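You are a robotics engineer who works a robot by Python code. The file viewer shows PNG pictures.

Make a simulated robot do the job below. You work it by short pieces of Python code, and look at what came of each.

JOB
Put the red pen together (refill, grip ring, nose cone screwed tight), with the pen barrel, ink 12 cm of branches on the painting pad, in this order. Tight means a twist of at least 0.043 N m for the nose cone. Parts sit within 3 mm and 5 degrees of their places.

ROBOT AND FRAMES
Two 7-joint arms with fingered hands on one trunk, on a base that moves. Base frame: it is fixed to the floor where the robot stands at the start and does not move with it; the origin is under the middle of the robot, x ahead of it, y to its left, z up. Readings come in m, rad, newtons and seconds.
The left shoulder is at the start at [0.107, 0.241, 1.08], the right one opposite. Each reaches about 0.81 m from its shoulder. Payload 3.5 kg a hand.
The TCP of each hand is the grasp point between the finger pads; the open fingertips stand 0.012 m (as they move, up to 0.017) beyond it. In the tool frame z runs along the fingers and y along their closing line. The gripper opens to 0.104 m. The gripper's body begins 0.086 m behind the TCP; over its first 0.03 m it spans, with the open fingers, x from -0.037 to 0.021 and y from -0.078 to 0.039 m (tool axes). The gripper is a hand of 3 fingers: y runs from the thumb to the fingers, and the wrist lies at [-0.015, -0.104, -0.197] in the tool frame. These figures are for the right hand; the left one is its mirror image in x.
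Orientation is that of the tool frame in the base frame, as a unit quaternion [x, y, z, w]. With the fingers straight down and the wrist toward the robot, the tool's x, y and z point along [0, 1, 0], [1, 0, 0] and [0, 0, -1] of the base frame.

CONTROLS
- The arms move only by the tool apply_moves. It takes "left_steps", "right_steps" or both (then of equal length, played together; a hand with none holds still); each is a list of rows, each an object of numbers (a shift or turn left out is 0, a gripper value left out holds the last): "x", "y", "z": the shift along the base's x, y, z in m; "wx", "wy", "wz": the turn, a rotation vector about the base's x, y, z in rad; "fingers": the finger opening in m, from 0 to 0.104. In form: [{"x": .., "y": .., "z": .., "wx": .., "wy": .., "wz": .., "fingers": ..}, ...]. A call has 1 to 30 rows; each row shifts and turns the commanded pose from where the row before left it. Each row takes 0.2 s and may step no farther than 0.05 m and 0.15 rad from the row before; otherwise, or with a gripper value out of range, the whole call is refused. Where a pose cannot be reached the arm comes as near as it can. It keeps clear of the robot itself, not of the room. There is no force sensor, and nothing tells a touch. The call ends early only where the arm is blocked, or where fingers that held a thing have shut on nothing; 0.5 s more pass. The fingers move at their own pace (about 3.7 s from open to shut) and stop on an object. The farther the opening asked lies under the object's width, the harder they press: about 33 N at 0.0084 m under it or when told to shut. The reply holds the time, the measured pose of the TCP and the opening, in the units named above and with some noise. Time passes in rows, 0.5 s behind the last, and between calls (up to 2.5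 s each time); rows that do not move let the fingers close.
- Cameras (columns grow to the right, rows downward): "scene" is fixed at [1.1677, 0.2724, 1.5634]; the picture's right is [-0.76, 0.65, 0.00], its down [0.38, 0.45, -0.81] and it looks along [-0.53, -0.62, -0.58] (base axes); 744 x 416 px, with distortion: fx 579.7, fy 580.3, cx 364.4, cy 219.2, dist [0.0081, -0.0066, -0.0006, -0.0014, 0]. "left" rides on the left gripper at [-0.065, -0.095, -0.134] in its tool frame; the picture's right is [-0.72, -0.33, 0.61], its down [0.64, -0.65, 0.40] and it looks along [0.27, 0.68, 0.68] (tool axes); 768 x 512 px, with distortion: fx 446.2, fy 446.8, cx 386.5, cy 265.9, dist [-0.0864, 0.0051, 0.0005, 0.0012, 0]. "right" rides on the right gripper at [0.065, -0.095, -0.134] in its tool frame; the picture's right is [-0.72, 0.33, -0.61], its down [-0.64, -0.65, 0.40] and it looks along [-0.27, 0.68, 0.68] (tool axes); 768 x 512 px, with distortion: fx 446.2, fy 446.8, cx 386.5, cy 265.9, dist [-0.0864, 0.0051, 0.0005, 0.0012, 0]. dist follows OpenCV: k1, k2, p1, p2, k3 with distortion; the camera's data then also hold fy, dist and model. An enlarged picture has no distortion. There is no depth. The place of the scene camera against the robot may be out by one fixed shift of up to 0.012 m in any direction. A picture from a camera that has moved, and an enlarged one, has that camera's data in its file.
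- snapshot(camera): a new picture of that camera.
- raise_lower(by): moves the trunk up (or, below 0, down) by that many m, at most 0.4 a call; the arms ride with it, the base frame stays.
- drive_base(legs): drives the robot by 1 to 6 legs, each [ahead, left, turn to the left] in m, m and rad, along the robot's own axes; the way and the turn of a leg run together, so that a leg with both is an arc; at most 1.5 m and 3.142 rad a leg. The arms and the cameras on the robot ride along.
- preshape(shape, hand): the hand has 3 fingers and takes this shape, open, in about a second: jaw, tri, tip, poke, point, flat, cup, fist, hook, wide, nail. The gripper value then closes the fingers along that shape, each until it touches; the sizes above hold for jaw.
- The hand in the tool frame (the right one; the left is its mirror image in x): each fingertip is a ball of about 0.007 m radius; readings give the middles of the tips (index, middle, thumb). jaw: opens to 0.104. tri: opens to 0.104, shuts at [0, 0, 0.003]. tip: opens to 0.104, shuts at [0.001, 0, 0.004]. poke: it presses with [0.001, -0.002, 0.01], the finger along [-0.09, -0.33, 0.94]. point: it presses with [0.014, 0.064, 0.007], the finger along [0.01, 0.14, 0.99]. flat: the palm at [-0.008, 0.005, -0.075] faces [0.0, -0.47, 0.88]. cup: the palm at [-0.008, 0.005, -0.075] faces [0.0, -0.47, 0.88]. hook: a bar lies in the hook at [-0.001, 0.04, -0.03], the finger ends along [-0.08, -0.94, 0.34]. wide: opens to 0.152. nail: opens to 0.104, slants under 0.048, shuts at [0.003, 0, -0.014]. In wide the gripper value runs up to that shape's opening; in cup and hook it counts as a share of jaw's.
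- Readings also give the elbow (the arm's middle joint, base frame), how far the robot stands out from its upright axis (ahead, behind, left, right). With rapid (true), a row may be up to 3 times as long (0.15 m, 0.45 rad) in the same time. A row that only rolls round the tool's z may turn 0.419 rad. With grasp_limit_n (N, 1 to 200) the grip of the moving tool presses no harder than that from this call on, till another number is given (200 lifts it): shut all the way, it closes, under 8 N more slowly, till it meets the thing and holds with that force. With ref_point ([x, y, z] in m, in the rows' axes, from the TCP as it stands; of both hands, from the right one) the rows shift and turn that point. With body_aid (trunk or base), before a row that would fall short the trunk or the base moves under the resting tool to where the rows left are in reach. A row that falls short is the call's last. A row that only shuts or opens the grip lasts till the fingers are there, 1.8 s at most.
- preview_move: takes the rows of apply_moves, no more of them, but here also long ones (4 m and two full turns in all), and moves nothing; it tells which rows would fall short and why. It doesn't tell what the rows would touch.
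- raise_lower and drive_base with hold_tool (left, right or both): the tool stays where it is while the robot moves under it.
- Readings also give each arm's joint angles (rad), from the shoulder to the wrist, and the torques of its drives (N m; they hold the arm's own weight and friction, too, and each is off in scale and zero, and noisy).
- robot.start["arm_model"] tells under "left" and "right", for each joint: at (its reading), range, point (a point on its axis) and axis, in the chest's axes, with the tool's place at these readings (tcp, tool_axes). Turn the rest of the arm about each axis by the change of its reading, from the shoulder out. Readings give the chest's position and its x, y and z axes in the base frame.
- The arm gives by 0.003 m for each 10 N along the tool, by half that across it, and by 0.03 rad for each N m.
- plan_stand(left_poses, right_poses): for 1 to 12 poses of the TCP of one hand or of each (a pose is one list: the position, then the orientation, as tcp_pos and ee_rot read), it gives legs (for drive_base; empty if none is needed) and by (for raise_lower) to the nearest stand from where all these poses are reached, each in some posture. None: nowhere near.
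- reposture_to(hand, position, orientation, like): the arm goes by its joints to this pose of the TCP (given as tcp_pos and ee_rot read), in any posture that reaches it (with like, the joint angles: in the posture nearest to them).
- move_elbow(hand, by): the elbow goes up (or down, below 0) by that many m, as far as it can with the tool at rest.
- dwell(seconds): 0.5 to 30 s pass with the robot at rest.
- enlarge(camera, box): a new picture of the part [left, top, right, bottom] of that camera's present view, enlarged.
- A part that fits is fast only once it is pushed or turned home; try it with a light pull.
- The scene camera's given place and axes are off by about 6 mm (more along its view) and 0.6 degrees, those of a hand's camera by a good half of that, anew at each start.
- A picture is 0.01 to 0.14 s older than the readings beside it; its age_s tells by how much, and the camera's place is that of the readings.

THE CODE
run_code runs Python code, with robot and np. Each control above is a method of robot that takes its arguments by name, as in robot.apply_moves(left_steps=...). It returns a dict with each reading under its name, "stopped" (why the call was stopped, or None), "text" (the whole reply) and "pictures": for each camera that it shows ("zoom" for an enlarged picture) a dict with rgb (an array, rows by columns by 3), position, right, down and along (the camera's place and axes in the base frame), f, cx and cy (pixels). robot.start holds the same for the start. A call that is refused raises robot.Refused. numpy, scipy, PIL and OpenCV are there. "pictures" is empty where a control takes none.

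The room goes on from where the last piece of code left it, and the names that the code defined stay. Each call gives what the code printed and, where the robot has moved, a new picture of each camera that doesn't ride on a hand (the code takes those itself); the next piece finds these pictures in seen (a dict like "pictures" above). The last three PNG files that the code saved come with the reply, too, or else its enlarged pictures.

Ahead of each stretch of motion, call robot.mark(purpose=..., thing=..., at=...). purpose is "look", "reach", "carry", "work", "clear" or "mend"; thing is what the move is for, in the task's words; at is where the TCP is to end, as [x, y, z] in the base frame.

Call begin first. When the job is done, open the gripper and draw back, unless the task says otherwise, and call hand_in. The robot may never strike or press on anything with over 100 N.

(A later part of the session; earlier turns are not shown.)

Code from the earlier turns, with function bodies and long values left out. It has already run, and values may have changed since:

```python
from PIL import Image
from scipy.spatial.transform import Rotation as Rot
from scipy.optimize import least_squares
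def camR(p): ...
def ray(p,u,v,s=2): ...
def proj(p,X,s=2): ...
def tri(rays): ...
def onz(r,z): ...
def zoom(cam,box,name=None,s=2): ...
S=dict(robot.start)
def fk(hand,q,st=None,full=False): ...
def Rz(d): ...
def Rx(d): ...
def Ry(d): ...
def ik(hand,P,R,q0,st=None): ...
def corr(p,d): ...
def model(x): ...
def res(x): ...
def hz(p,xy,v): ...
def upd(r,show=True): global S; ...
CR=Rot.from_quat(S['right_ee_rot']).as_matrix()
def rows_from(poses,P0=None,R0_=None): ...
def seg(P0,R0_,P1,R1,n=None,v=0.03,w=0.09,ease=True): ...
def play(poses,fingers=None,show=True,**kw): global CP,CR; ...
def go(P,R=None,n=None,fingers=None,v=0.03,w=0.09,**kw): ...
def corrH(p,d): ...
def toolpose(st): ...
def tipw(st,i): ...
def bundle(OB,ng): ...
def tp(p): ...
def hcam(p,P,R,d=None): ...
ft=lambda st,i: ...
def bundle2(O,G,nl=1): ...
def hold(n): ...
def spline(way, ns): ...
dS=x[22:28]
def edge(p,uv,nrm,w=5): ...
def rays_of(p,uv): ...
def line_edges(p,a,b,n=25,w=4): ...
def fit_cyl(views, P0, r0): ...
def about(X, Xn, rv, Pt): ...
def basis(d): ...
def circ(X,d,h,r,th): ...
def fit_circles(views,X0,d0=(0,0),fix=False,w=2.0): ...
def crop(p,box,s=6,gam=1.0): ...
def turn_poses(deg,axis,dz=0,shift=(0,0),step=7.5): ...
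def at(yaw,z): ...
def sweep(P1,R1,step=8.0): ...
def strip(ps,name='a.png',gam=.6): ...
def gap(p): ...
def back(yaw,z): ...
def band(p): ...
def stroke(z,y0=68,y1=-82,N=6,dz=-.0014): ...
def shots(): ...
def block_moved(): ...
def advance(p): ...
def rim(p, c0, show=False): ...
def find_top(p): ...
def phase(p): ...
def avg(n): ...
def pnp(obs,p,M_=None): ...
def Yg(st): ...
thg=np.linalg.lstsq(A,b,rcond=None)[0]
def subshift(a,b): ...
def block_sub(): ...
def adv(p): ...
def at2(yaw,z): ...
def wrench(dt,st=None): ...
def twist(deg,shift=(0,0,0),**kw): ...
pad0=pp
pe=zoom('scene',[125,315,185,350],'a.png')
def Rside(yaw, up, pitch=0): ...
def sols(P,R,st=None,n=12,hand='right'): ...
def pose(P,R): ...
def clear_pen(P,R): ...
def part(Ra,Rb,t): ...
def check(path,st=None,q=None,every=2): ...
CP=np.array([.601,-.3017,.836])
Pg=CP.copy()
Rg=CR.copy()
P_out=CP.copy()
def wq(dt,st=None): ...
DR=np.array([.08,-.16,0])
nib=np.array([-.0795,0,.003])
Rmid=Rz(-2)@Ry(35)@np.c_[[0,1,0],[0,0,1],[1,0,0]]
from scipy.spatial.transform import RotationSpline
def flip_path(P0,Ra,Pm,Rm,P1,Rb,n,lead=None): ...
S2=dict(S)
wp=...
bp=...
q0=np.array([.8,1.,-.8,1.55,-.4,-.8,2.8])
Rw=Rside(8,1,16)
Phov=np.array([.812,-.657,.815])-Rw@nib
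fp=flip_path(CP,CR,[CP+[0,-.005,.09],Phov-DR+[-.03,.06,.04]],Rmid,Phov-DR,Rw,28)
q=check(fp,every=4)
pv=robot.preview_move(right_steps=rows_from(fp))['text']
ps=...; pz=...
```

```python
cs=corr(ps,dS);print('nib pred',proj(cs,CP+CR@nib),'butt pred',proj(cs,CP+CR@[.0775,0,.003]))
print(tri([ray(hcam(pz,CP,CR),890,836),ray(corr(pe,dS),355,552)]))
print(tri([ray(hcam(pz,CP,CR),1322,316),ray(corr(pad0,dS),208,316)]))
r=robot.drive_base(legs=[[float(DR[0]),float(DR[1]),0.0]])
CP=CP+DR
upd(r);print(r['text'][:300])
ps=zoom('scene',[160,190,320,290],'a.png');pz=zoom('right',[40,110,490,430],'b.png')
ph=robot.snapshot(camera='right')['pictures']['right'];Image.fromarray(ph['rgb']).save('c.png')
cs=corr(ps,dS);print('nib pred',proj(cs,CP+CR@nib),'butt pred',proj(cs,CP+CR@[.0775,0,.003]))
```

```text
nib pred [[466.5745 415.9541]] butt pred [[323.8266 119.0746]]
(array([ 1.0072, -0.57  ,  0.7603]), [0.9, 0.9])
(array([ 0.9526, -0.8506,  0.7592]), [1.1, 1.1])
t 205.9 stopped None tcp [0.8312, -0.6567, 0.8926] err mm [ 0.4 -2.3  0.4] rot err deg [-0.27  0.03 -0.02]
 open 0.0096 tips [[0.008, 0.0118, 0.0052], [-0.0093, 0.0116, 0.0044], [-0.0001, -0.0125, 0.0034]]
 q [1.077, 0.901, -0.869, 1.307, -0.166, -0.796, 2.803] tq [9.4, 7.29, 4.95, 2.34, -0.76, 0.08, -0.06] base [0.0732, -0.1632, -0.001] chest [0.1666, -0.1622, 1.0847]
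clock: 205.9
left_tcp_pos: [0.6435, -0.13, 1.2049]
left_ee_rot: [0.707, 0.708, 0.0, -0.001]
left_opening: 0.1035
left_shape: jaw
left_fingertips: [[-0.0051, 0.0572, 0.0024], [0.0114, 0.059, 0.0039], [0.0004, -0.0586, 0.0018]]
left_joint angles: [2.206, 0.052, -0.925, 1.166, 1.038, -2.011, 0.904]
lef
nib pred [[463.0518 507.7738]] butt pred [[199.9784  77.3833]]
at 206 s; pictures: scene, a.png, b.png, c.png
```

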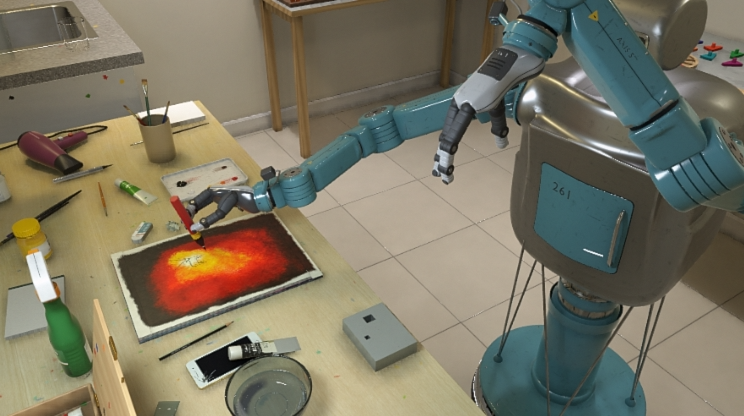

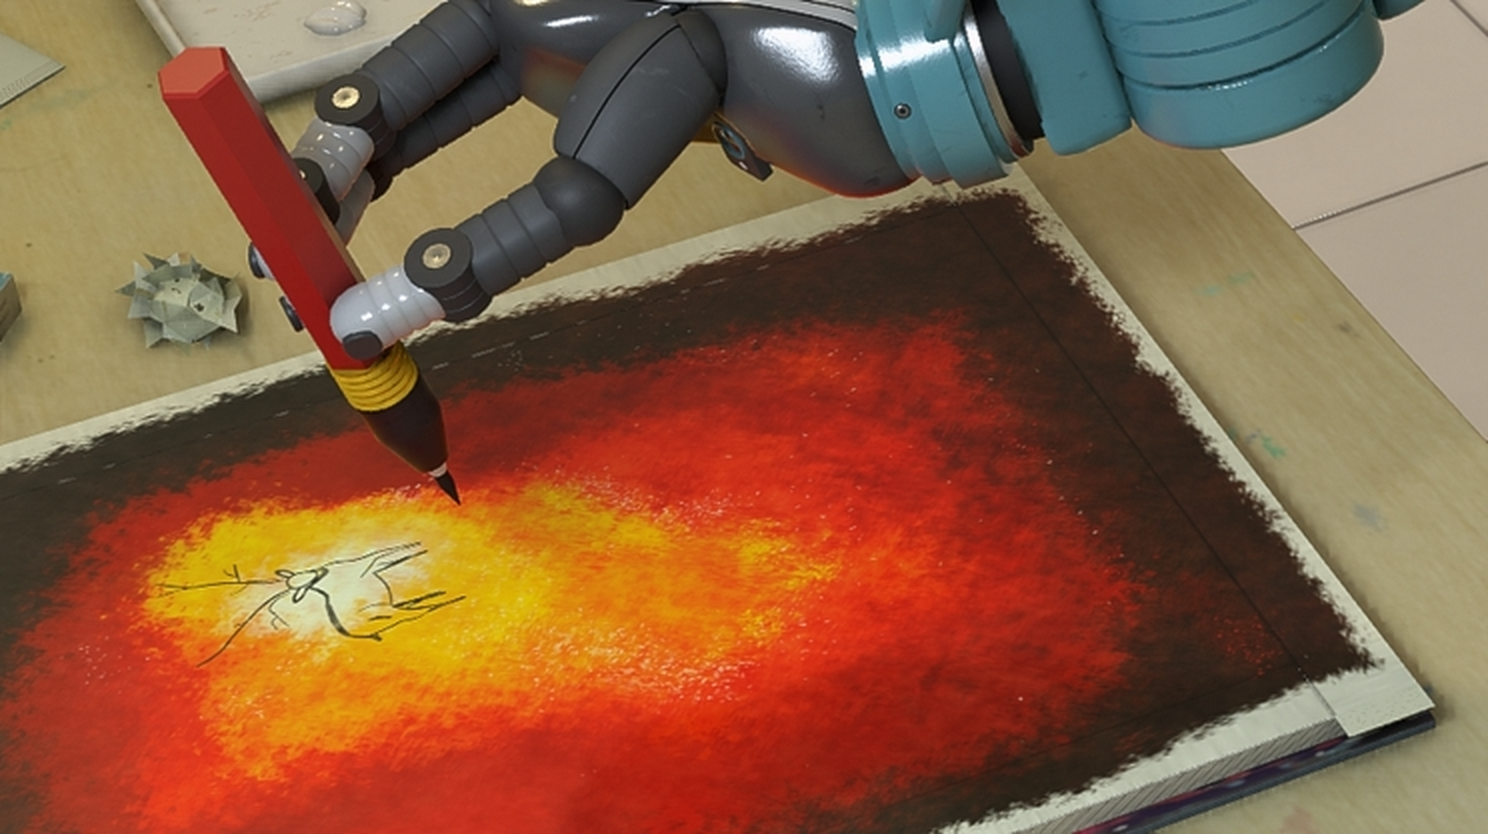

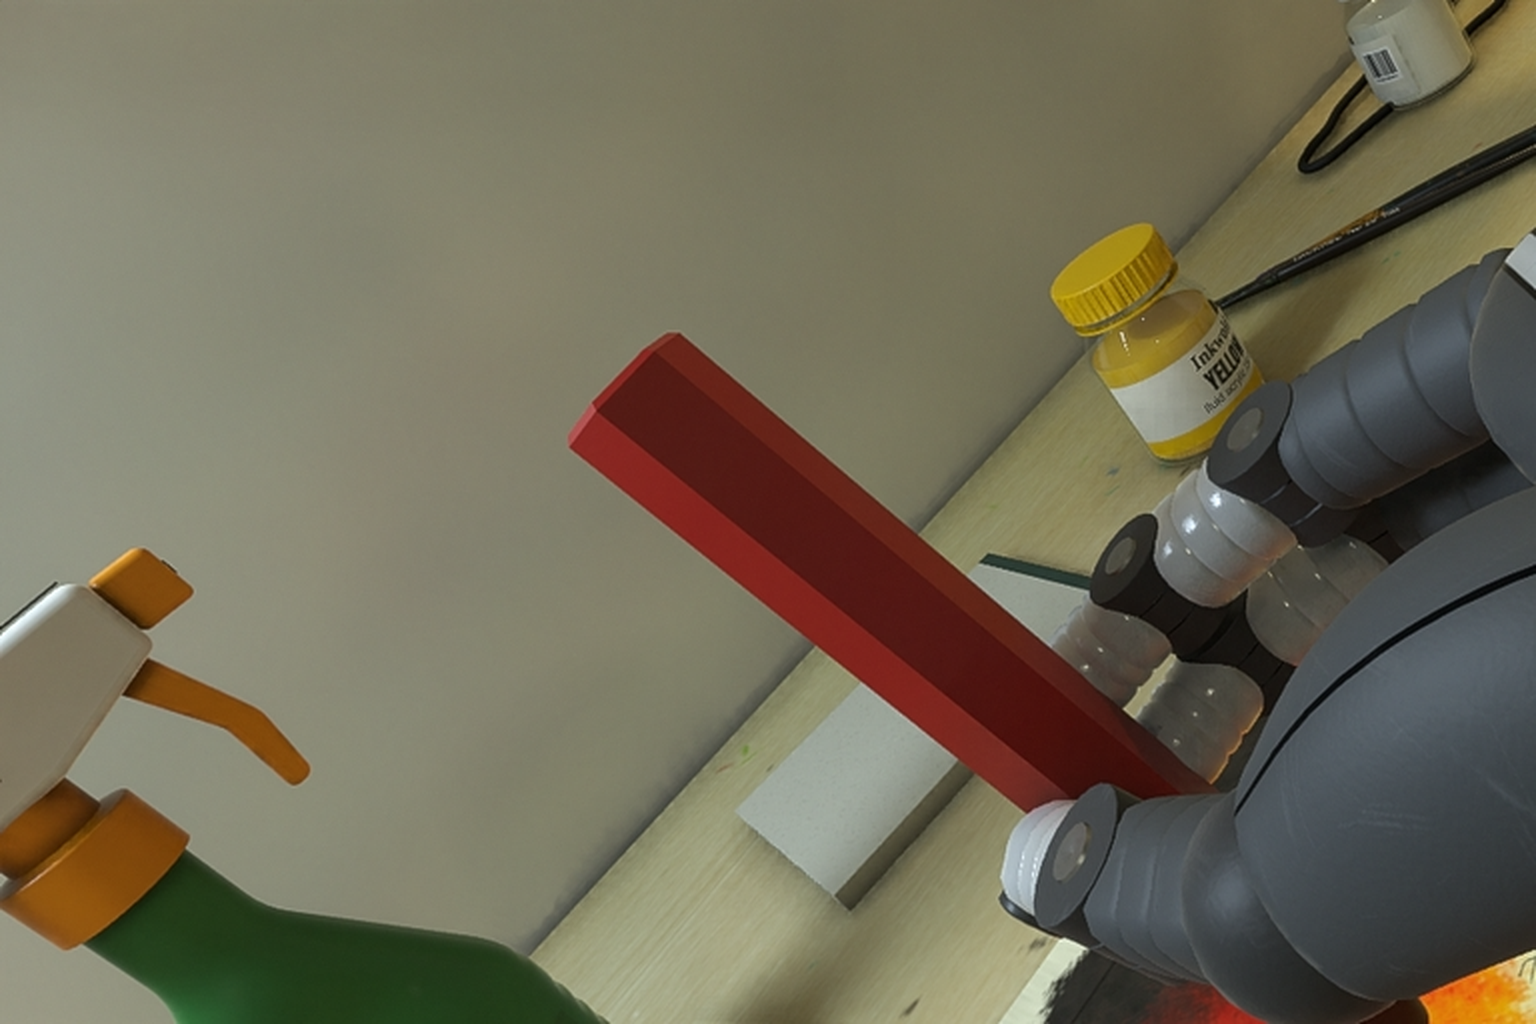

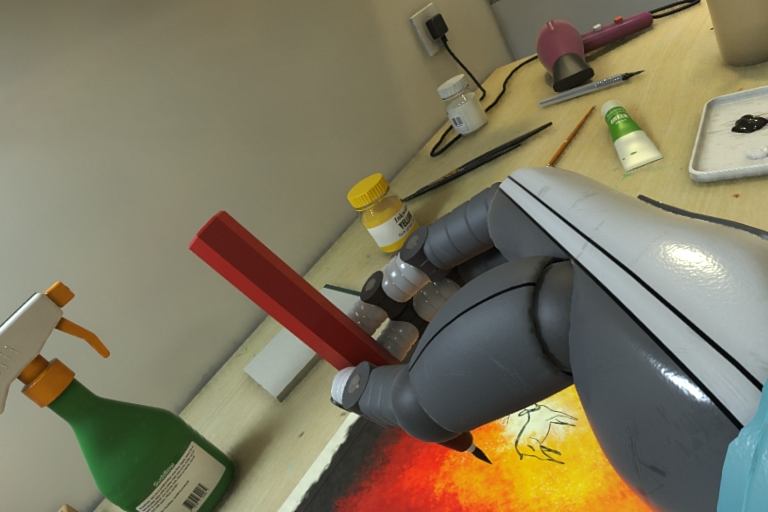

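```python
CP=np.array([.8305,-.6563,.8924])
ZN=[420,372,630,512];ZS=[170,225,260,290]
pz=zoom('right',ZN,'b.png');ps=zoom('scene',ZS,'a.png');pz_n0=pz;ps_n0=ps
```

```text
at 206 s; pictures: b.png, a.png
```

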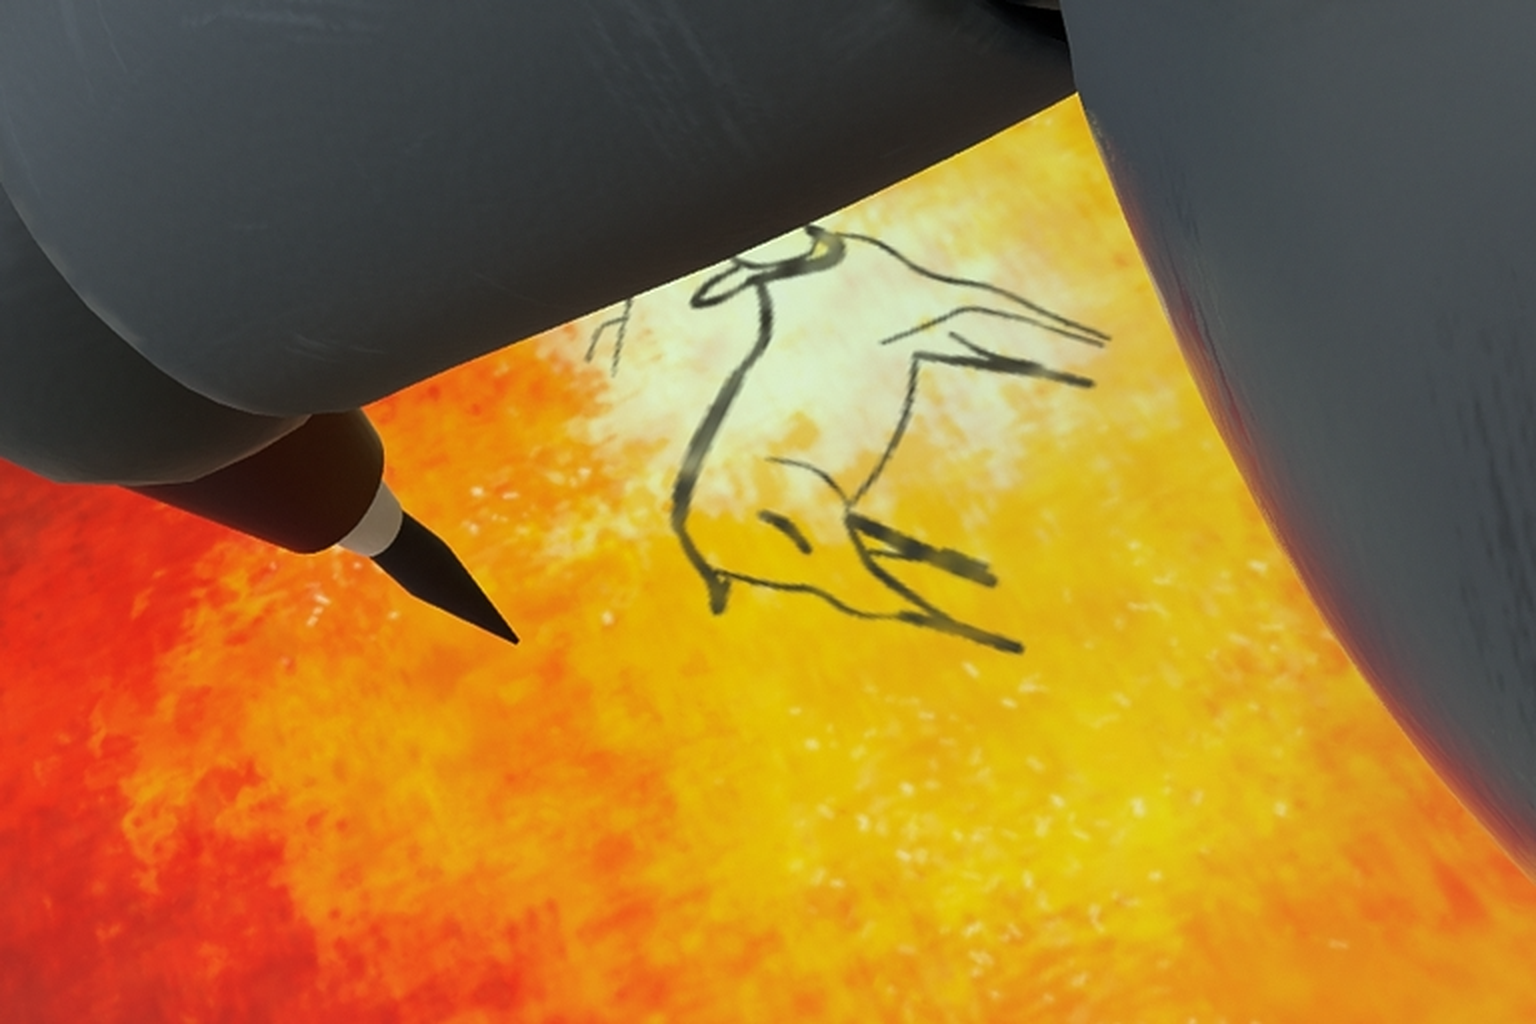

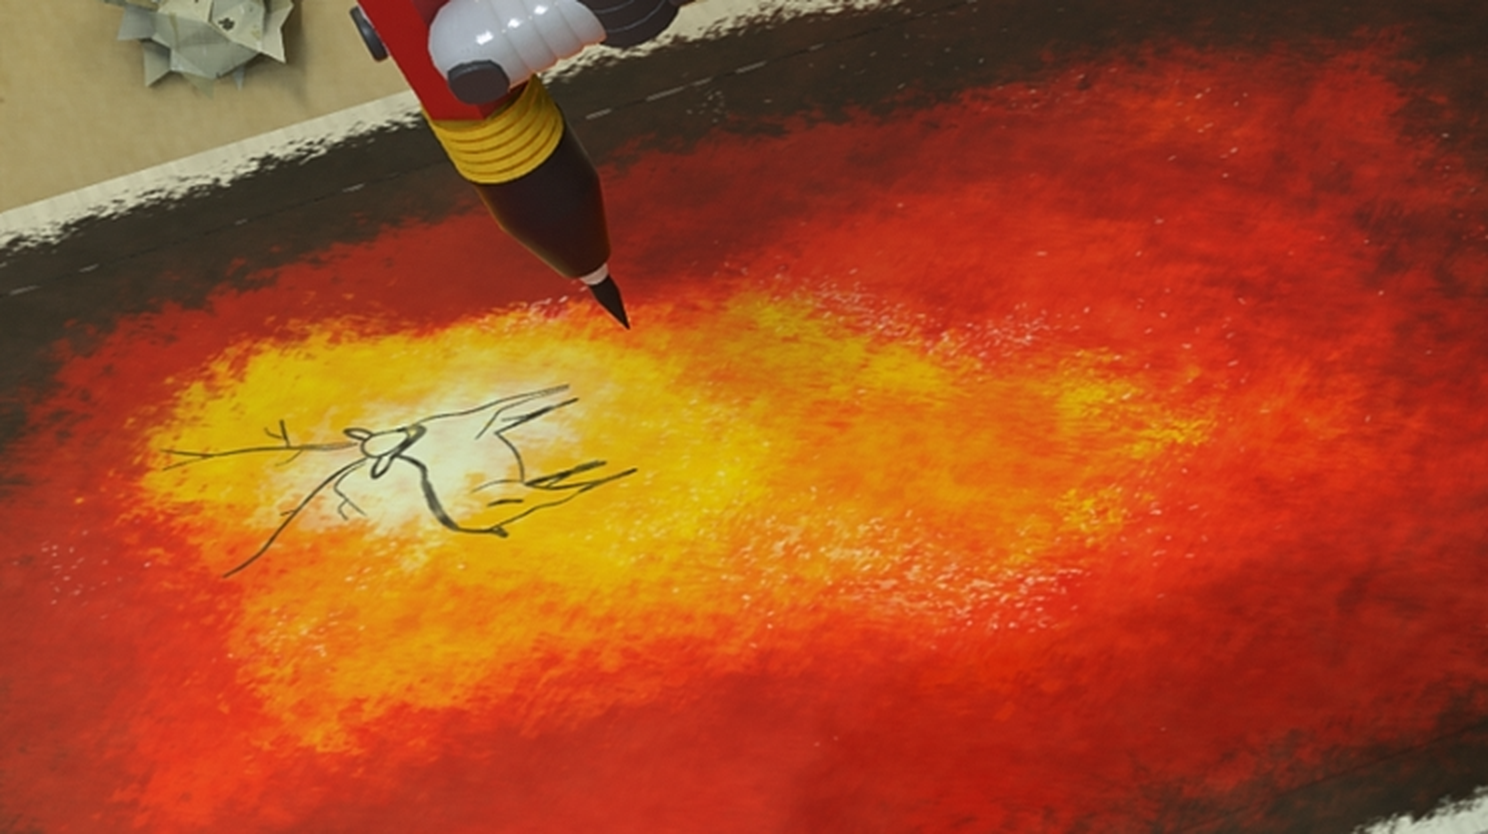

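```python
ch=hcam(pz,CP,CR);cs=corr(ps,dS)
for n_,a,b in[('nib',(518,643),(629,330)),('hind',(1023,650),(636,470)),('hind2',(997,582),(606,463)),('fore',(1094,384),(578,399)),('tail',(717,613),(507,536)),('ear',(692,305),(373,476)),('chest',(917,356),(497,433))]:
    X,e=tri([ray(ch,*a),ray(cs,*b)]);print(n_,X,e,CR.T@(X-CP))
print(tp(pz))
```

```text
nib [ 0.812  -0.6577  0.8148] [0.3, 0.3] [-0.0797 -0.0012  0.0036]
hind [ 0.8031 -0.6894  0.7603] [0.5, 0.5] [-0.1357  0.029   0.0059]
hind2 [ 0.8061 -0.6946  0.7603] [0.4, 0.4] [-0.1351  0.0345  0.0081]
fore [ 0.8016 -0.713   0.7604] [0.5, 0.5] [-0.137   0.0522  0.0013]
tail [ 0.8281 -0.6877  0.7605] [0.4, 0.4] [-0.1286  0.0308  0.0299]
ear [ 0.8381 -0.7162  0.7607] [0.7, 0.7] [-0.1268  0.0604  0.0355]
chest [ 0.8166 -0.7136  0.7605] [0.4, 0.4] [-0.1328  0.0548  0.0154]
(array([ 0.8304, -0.6574,  0.8916]), array([[ 0.2756,  0.1381,  0.9513],
       [ 0.0423, -0.9904,  0.1315],
       [ 0.9603,  0.004 , -0.2788]]))
at 206 s; pictures: none, as the robot has not moved
```

```python
nib=np.array([-.0797,-.0012,.0036]);ZP=.7604
def at_nib(x,y,h):return np.array([x,y,ZP+h])-Rw@nib,Rw
robot.mark(purpose='reach',thing='painting pad',at=at_nib(.815,-.657,0)[0].tolist())
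r=go(*at_nib(.815,-.657,.005),n=7)
Tw=avg(2).mean(0)
pz=zoom('right',ZN,'b.png');ps=zoom('scene',ZS,'a.png')
```

```text
t 207.5 stopped None tcp [0.8347, -0.6565, 0.8444] err mm [ 1.2 -0.9  1.4] rot err deg [-0.34  0.03  0.07]
 open 0.0096 tips [[0.008, 0.0118, 0.0052], [-0.0093, 0.0116, 0.0044], [-0.0001, -0.0125, 0.0034]]
 q [0.913, 0.738, -0.607, 1.176, -0.353, -0.677, 2.74] tq [9.04, 8.19, 4.21, 3.62, -0.75, 0.12, -0.08] base [0.0734, -0.1635, -0.001] chest [0.1661, -0.1631, 1.0836]
mean [ 9.47   8.96   4.005  3.74  -0.68   0.16  -0.045] sd [0.07  0.13  0.035 0.06  0.01  0.    0.015] tips [[0.008, 0.0118, 0.0052], [-0.0093, 0.0116, 0.0044], [-0.0001, -0.0125, 0.0034]]
at 209 s; pictures: scene, b.png, a.png
```

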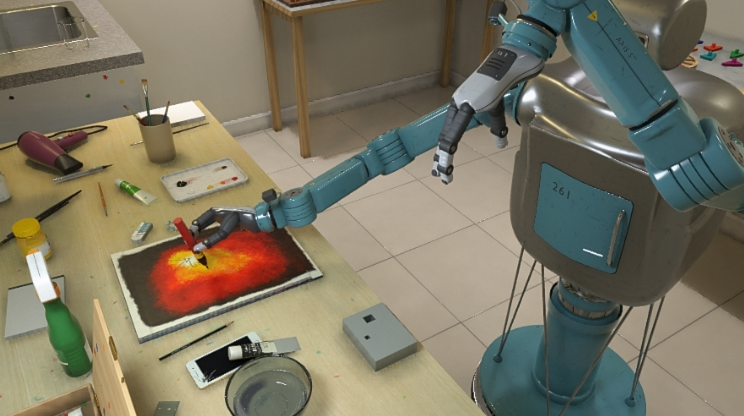

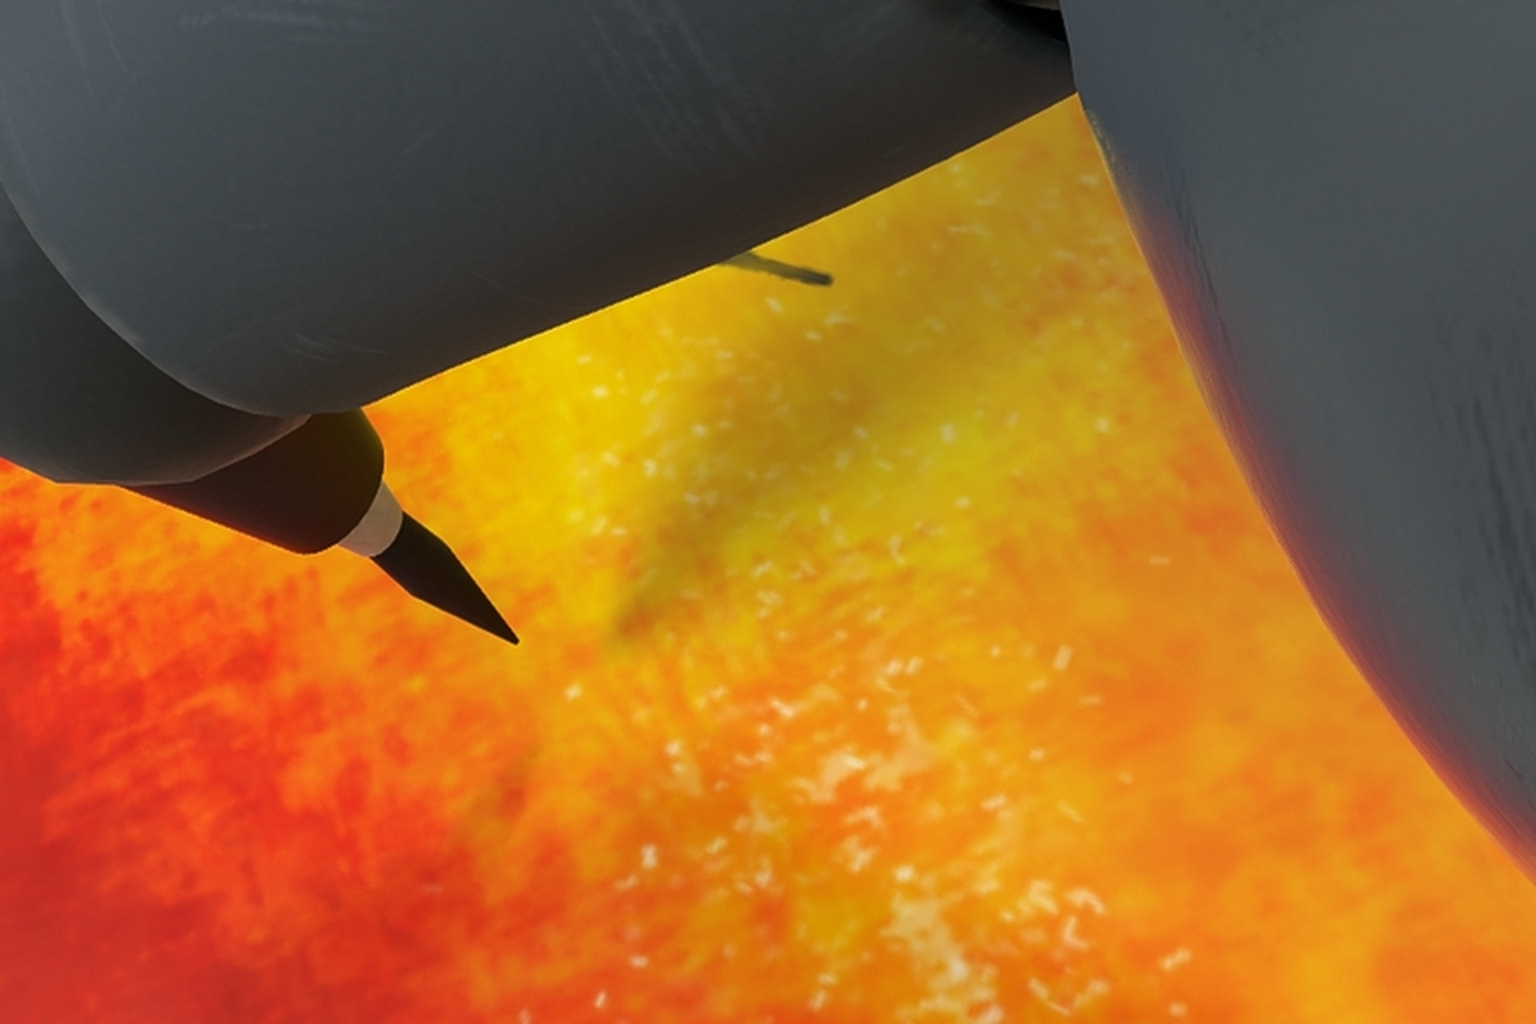

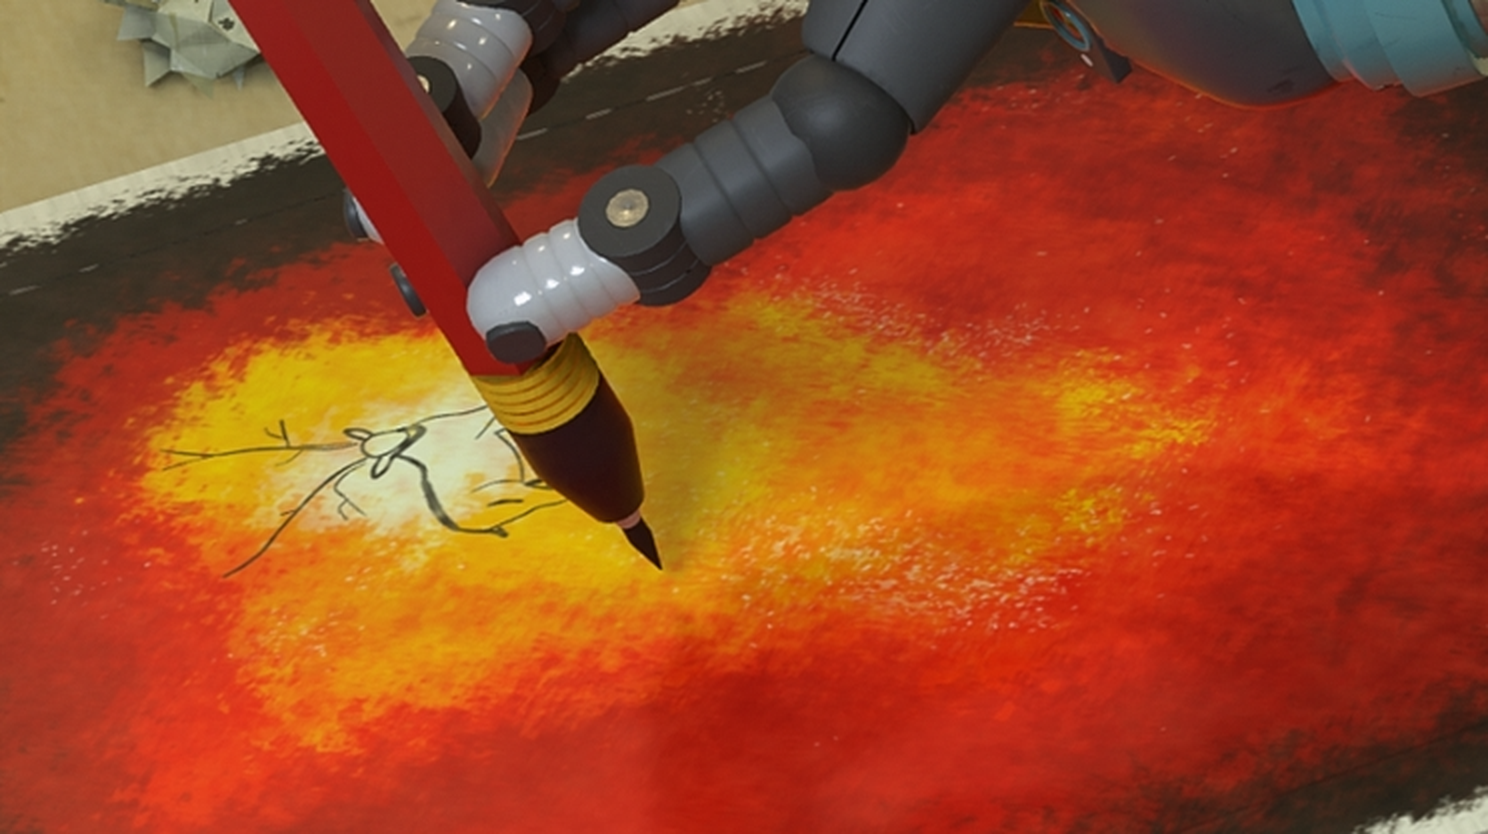

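```python
ch=hcam(pz,CP,CR);cs=corr(ps,dS)
for n_,a,b in[('nib',(518,643),(661,571)),('hind',(832,281),(636,470))]:
    X,e=tri([ray(ch,*a),ray(cs,*b)]);print(n_,X,e,CR.T@(X-CP))
bias_w=Tw-Yg(S)@thg
def nibforce(T,st=None):
    st=st or S
    dt=np.array(T)-Yg(st)@thg-bias_w
    P,R,pts,axs=fk('right',st['right_joint angles'],st,full=True);J=np.cross(axs,P+R@nib-pts);sg=np.array([.15,.3,.1,.15,.03,.02,.018])
    F=np.linalg.lstsq(J/sg[:,None],dt/sg,rcond=None)[0];print('force on paper',F.round(2),'res',((J@F-dt)/sg).round(1));return F
robot.mark(purpose='work',thing='painting pad',at=at_nib(.744,-.650,0)[0].tolist())
r=go(*at_nib(.815,-.657,-.0015),n=4)
nibforce(r['right_joint torques']);nibforce(avg(1)[0])
pz=zoom('right',ZN,'b.png');ps=zoom('scene',ZS,'a.png')
```

```text
nib [ 0.8151 -0.6571  0.7654] [0.4, 0.4] [-0.0796 -0.0011  0.0036]
hind [ 0.8031 -0.6896  0.7601] [0.5, 0.5] [-0.0893  0.0294 -0.0106]
t 209.6 stopped None tcp [0.8344, -0.6569, 0.838] err mm [ 0.9 -1.3  1.5] rot err deg [-0.34  0.03  0.07]
 open 0.0096 tips [[0.008, 0.0118, 0.0052], [-0.0093, 0.0116, 0.0044], [-0.0001, -0.0125, 0.0034]]
 q [0.862, 0.668, -0.464, 1.155, -0.391, -0.634, 2.642] tq [8.61, 7.86, 3.61, 3.98, -0.61, 0.25, -0.15] base [0.0734, -0.1635, -0.001] chest [0.1655, -0.1631, 1.0858]
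force on paper [ 1.06 -0.38 -1.3 ] res [ 2.4  3.2 -2.5 -0.5  1.3 -2.3  5.1]
mean [ 8.77  7.89  3.33  3.93 -0.5   0.13 -0.09] sd [0. 0. 0. 0. 0. 0. 0.] tips [[0.0082, 0.0118, 0.0036], [-0.0089, 0.0119, 0.0031], [-0.0001, -0.0125, 0.0034]]
force on paper [-0.78  0.3  -0.88] res [-0.9  2.9 -1.   0.4 -0.5  0.4  0.5]
at 210 s; pictures: scene, b.png, a.png
```

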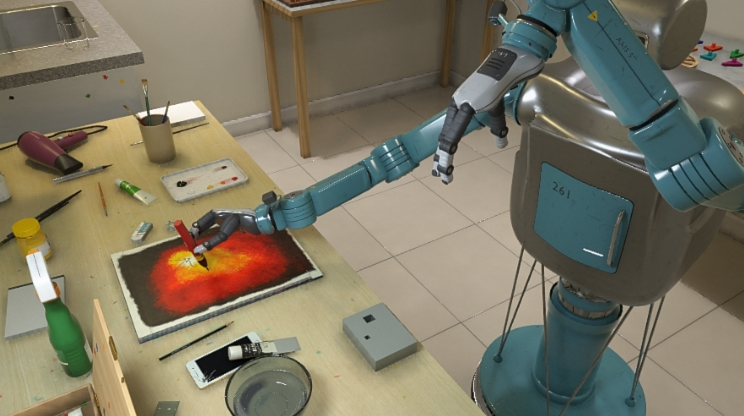

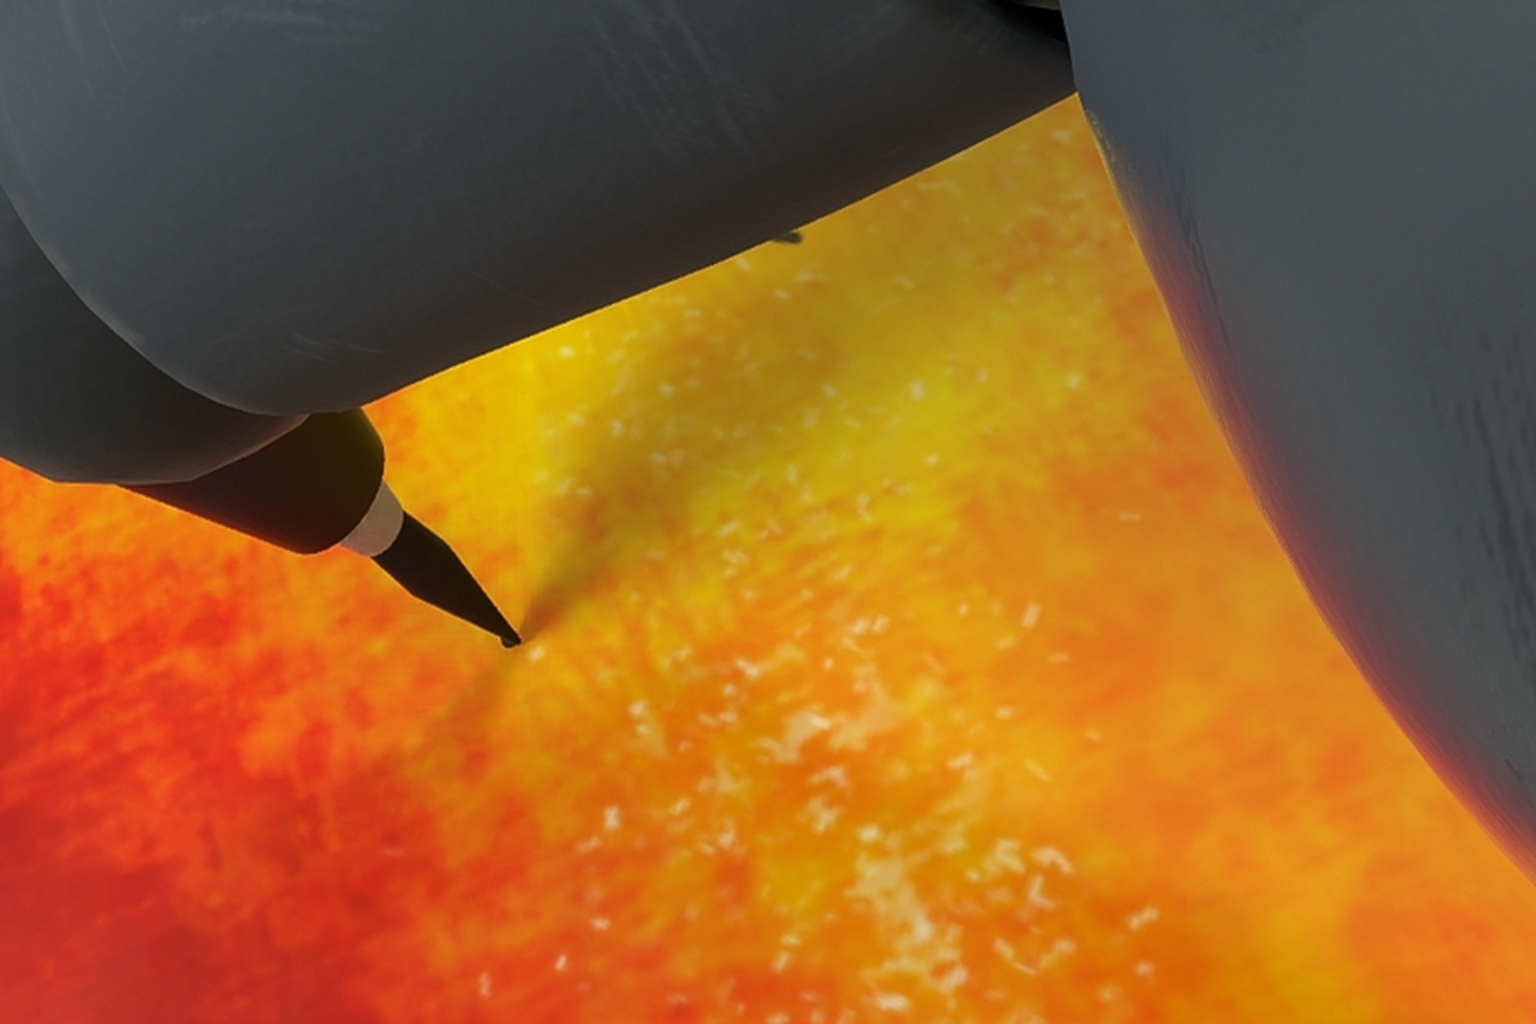

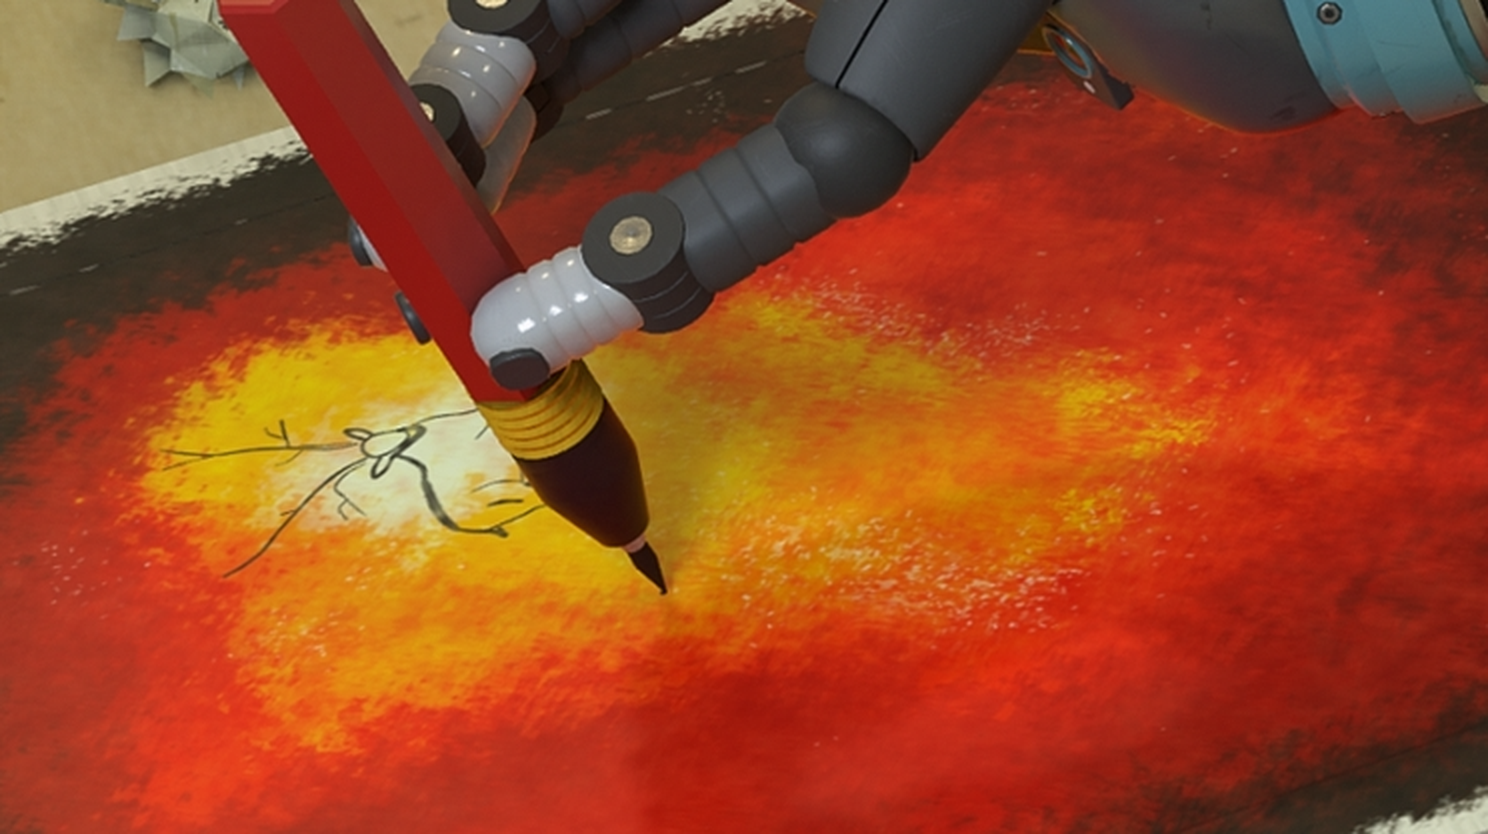

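```python
def bez(C,n=200):
    C=np.array(C);t=np.linspace(0,1,n)[:,None];return (1-t)**3*C[0]+3*t*(1-t)**2*C[1]+3*t*t*(1-t)*C[2]+t**3*C[3]
def arclen(X):return np.r_[0,np.cumsum(np.linalg.norm(np.diff(X,axis=0),axis=1))]
def stroke(X,h,step=.0055):
    s=arclen(X);n=int(np.ceil(s[-1]/step))+1;w=np.ones(n);w[0]=w[-1]=.5;u=np.cumsum(w)/w.sum()*s[-1]
    return [at_nib(np.interp(a,s,X[:,0]),np.interp(a,s,X[:,1]),h) for a in u]
B1=bez([(.815,-.657),(.790,-.644),(.768,-.662),(.745,-.649)]);print(arclen(B1)[-1])
r=play(stroke(B1,-.002))
nibforce(r['right_joint torques'])
pz=zoom('right',[330,332,600,512],'b.png');ps=zoom('scene',ZS,'a.png')
```

```text
0.07173521808885515
t 213.5 stopped None tcp [0.7646, -0.6491, 0.8367] err mm [ 1.1 -1.5  0.7] rot err deg [-0.35 -0.13 -0.09]
 open 0.0091 tips [[0.0079, 0.0107, 0.0037], [-0.0082, 0.0131, 0.0024], [-0.0005, -0.0143, 0.0043]]
 q [0.552, 0.759, -0.29, 1.539, -0.368, -0.77, 2.616] tq [6.18, 9.93, 3.44, 3.33, -0.44, 0.13, -0.2] base [0.0734, -0.1635, -0.001] chest [0.1674, -0.163, 1.0857]
force on paper [ 0.9  -0.37 -2.84] res [-0.4 -2.2  0.4  0.1 -0.5 -2.1  5.4]
at 214 s; pictures: scene, b.png, a.png
```

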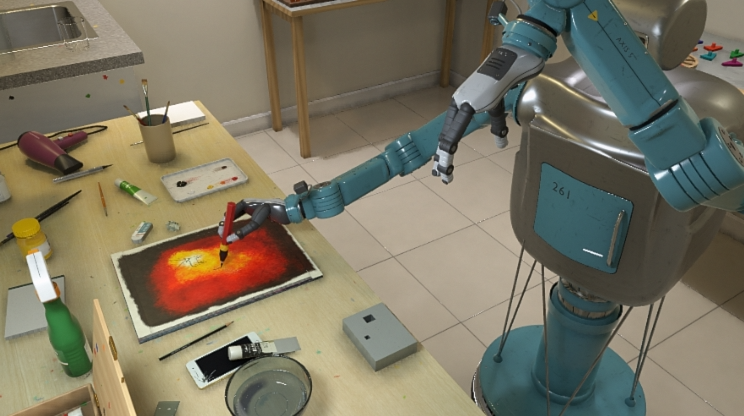

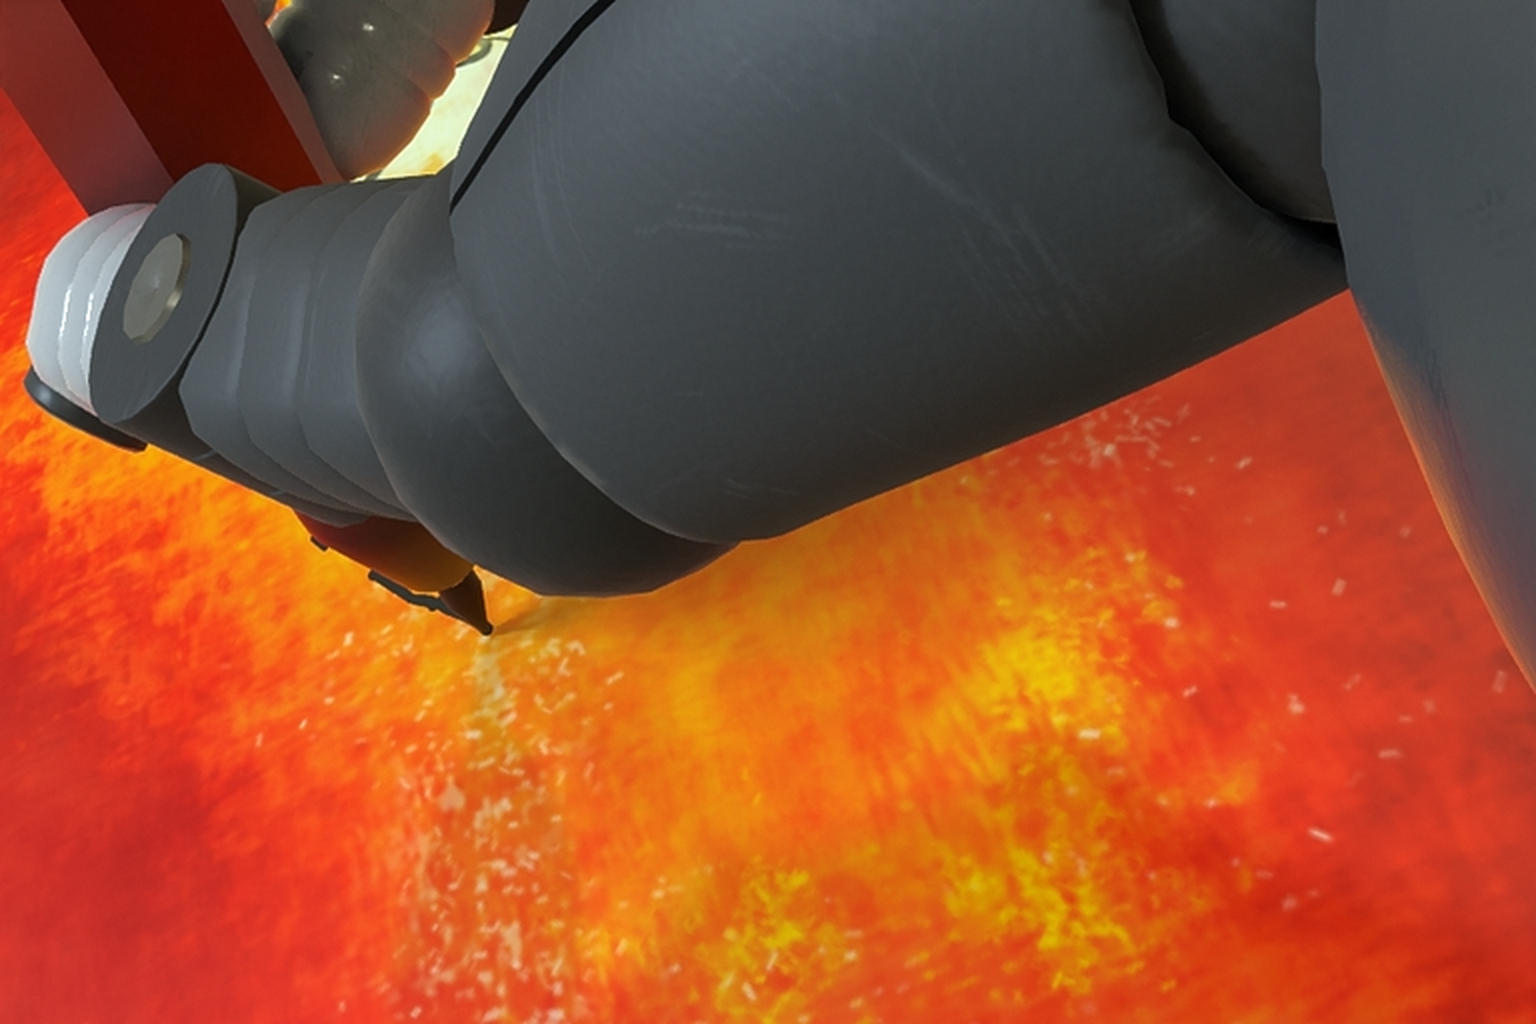

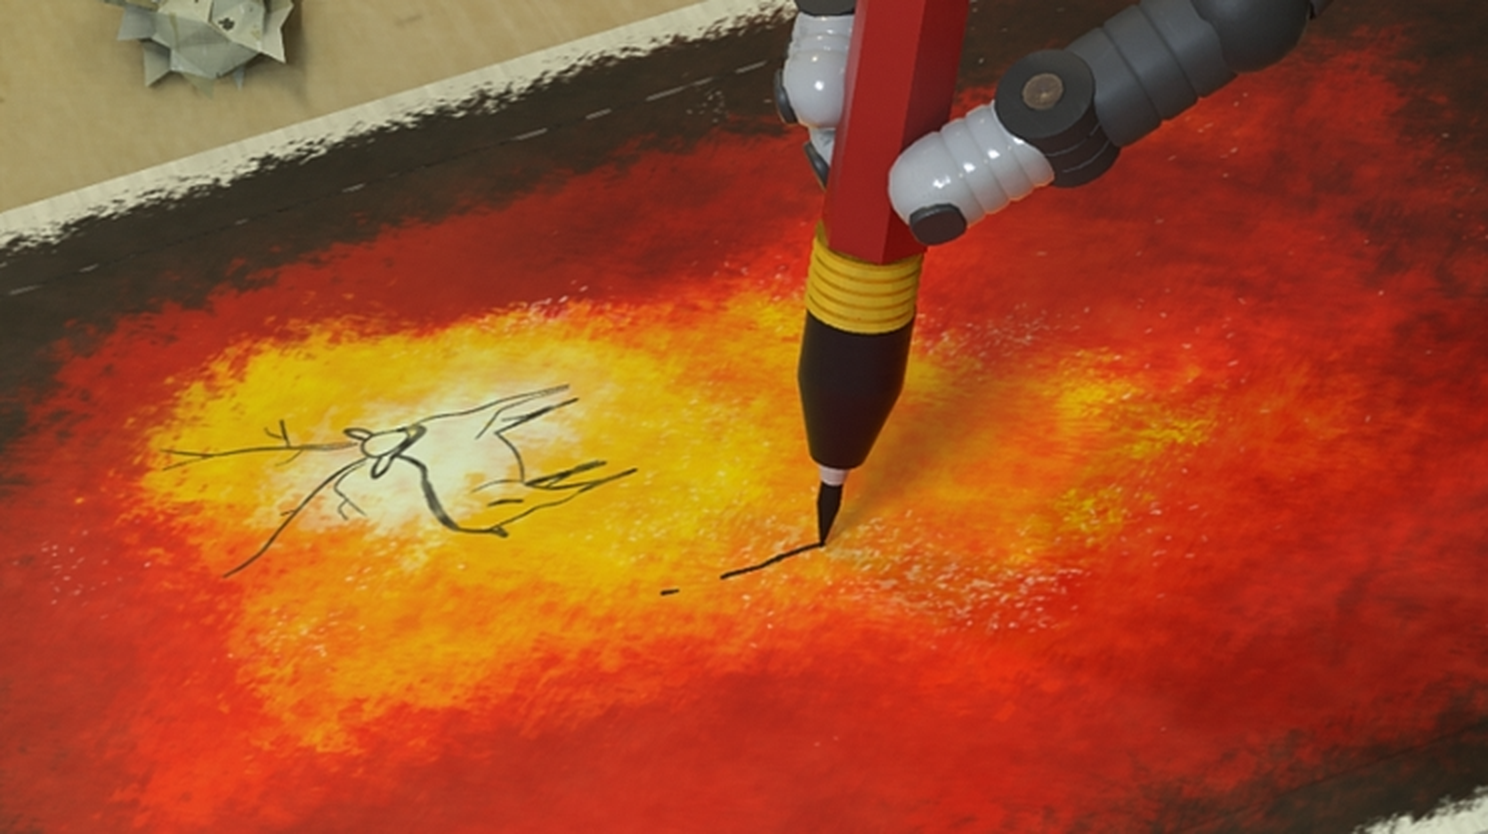

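```python
ch=hcam(pz,CP,CR);cs=corr(ps,dS)
X,e=tri([ray(ch,489,632),ray(cs,823,544)]);print('nib',X,e,CR.T@(X-CP),onz(ray(cs,823,544),ZP))
print([onz(ray(cs,*a),ZP) for a in[(662,593),(678,591),(722,577),(823,544)]])
pz1=zoom('right',[40,110,490,430],'b.png');ps1=zoom('scene',[190,195,300,275],'a.png')
pl=robot.snapshot(camera='left')['pictures']['left'];Image.fromarray(pl['rgb']).save('c.png')
```

```text
nib [ 0.7887 -0.6504  0.7603] [1.2, 1.2] [-0.066   0.0063  0.0445] [ 0.7888 -0.652   0.7604]
[array([ 0.8155, -0.6582,  0.7604]), array([ 0.8132, -0.657 ,  0.7604]), array([ 0.8059, -0.6554,  0.7604]), array([ 0.7888, -0.652 ,  0.7604])]
at 214 s; pictures: b.png, a.png, c.png
```

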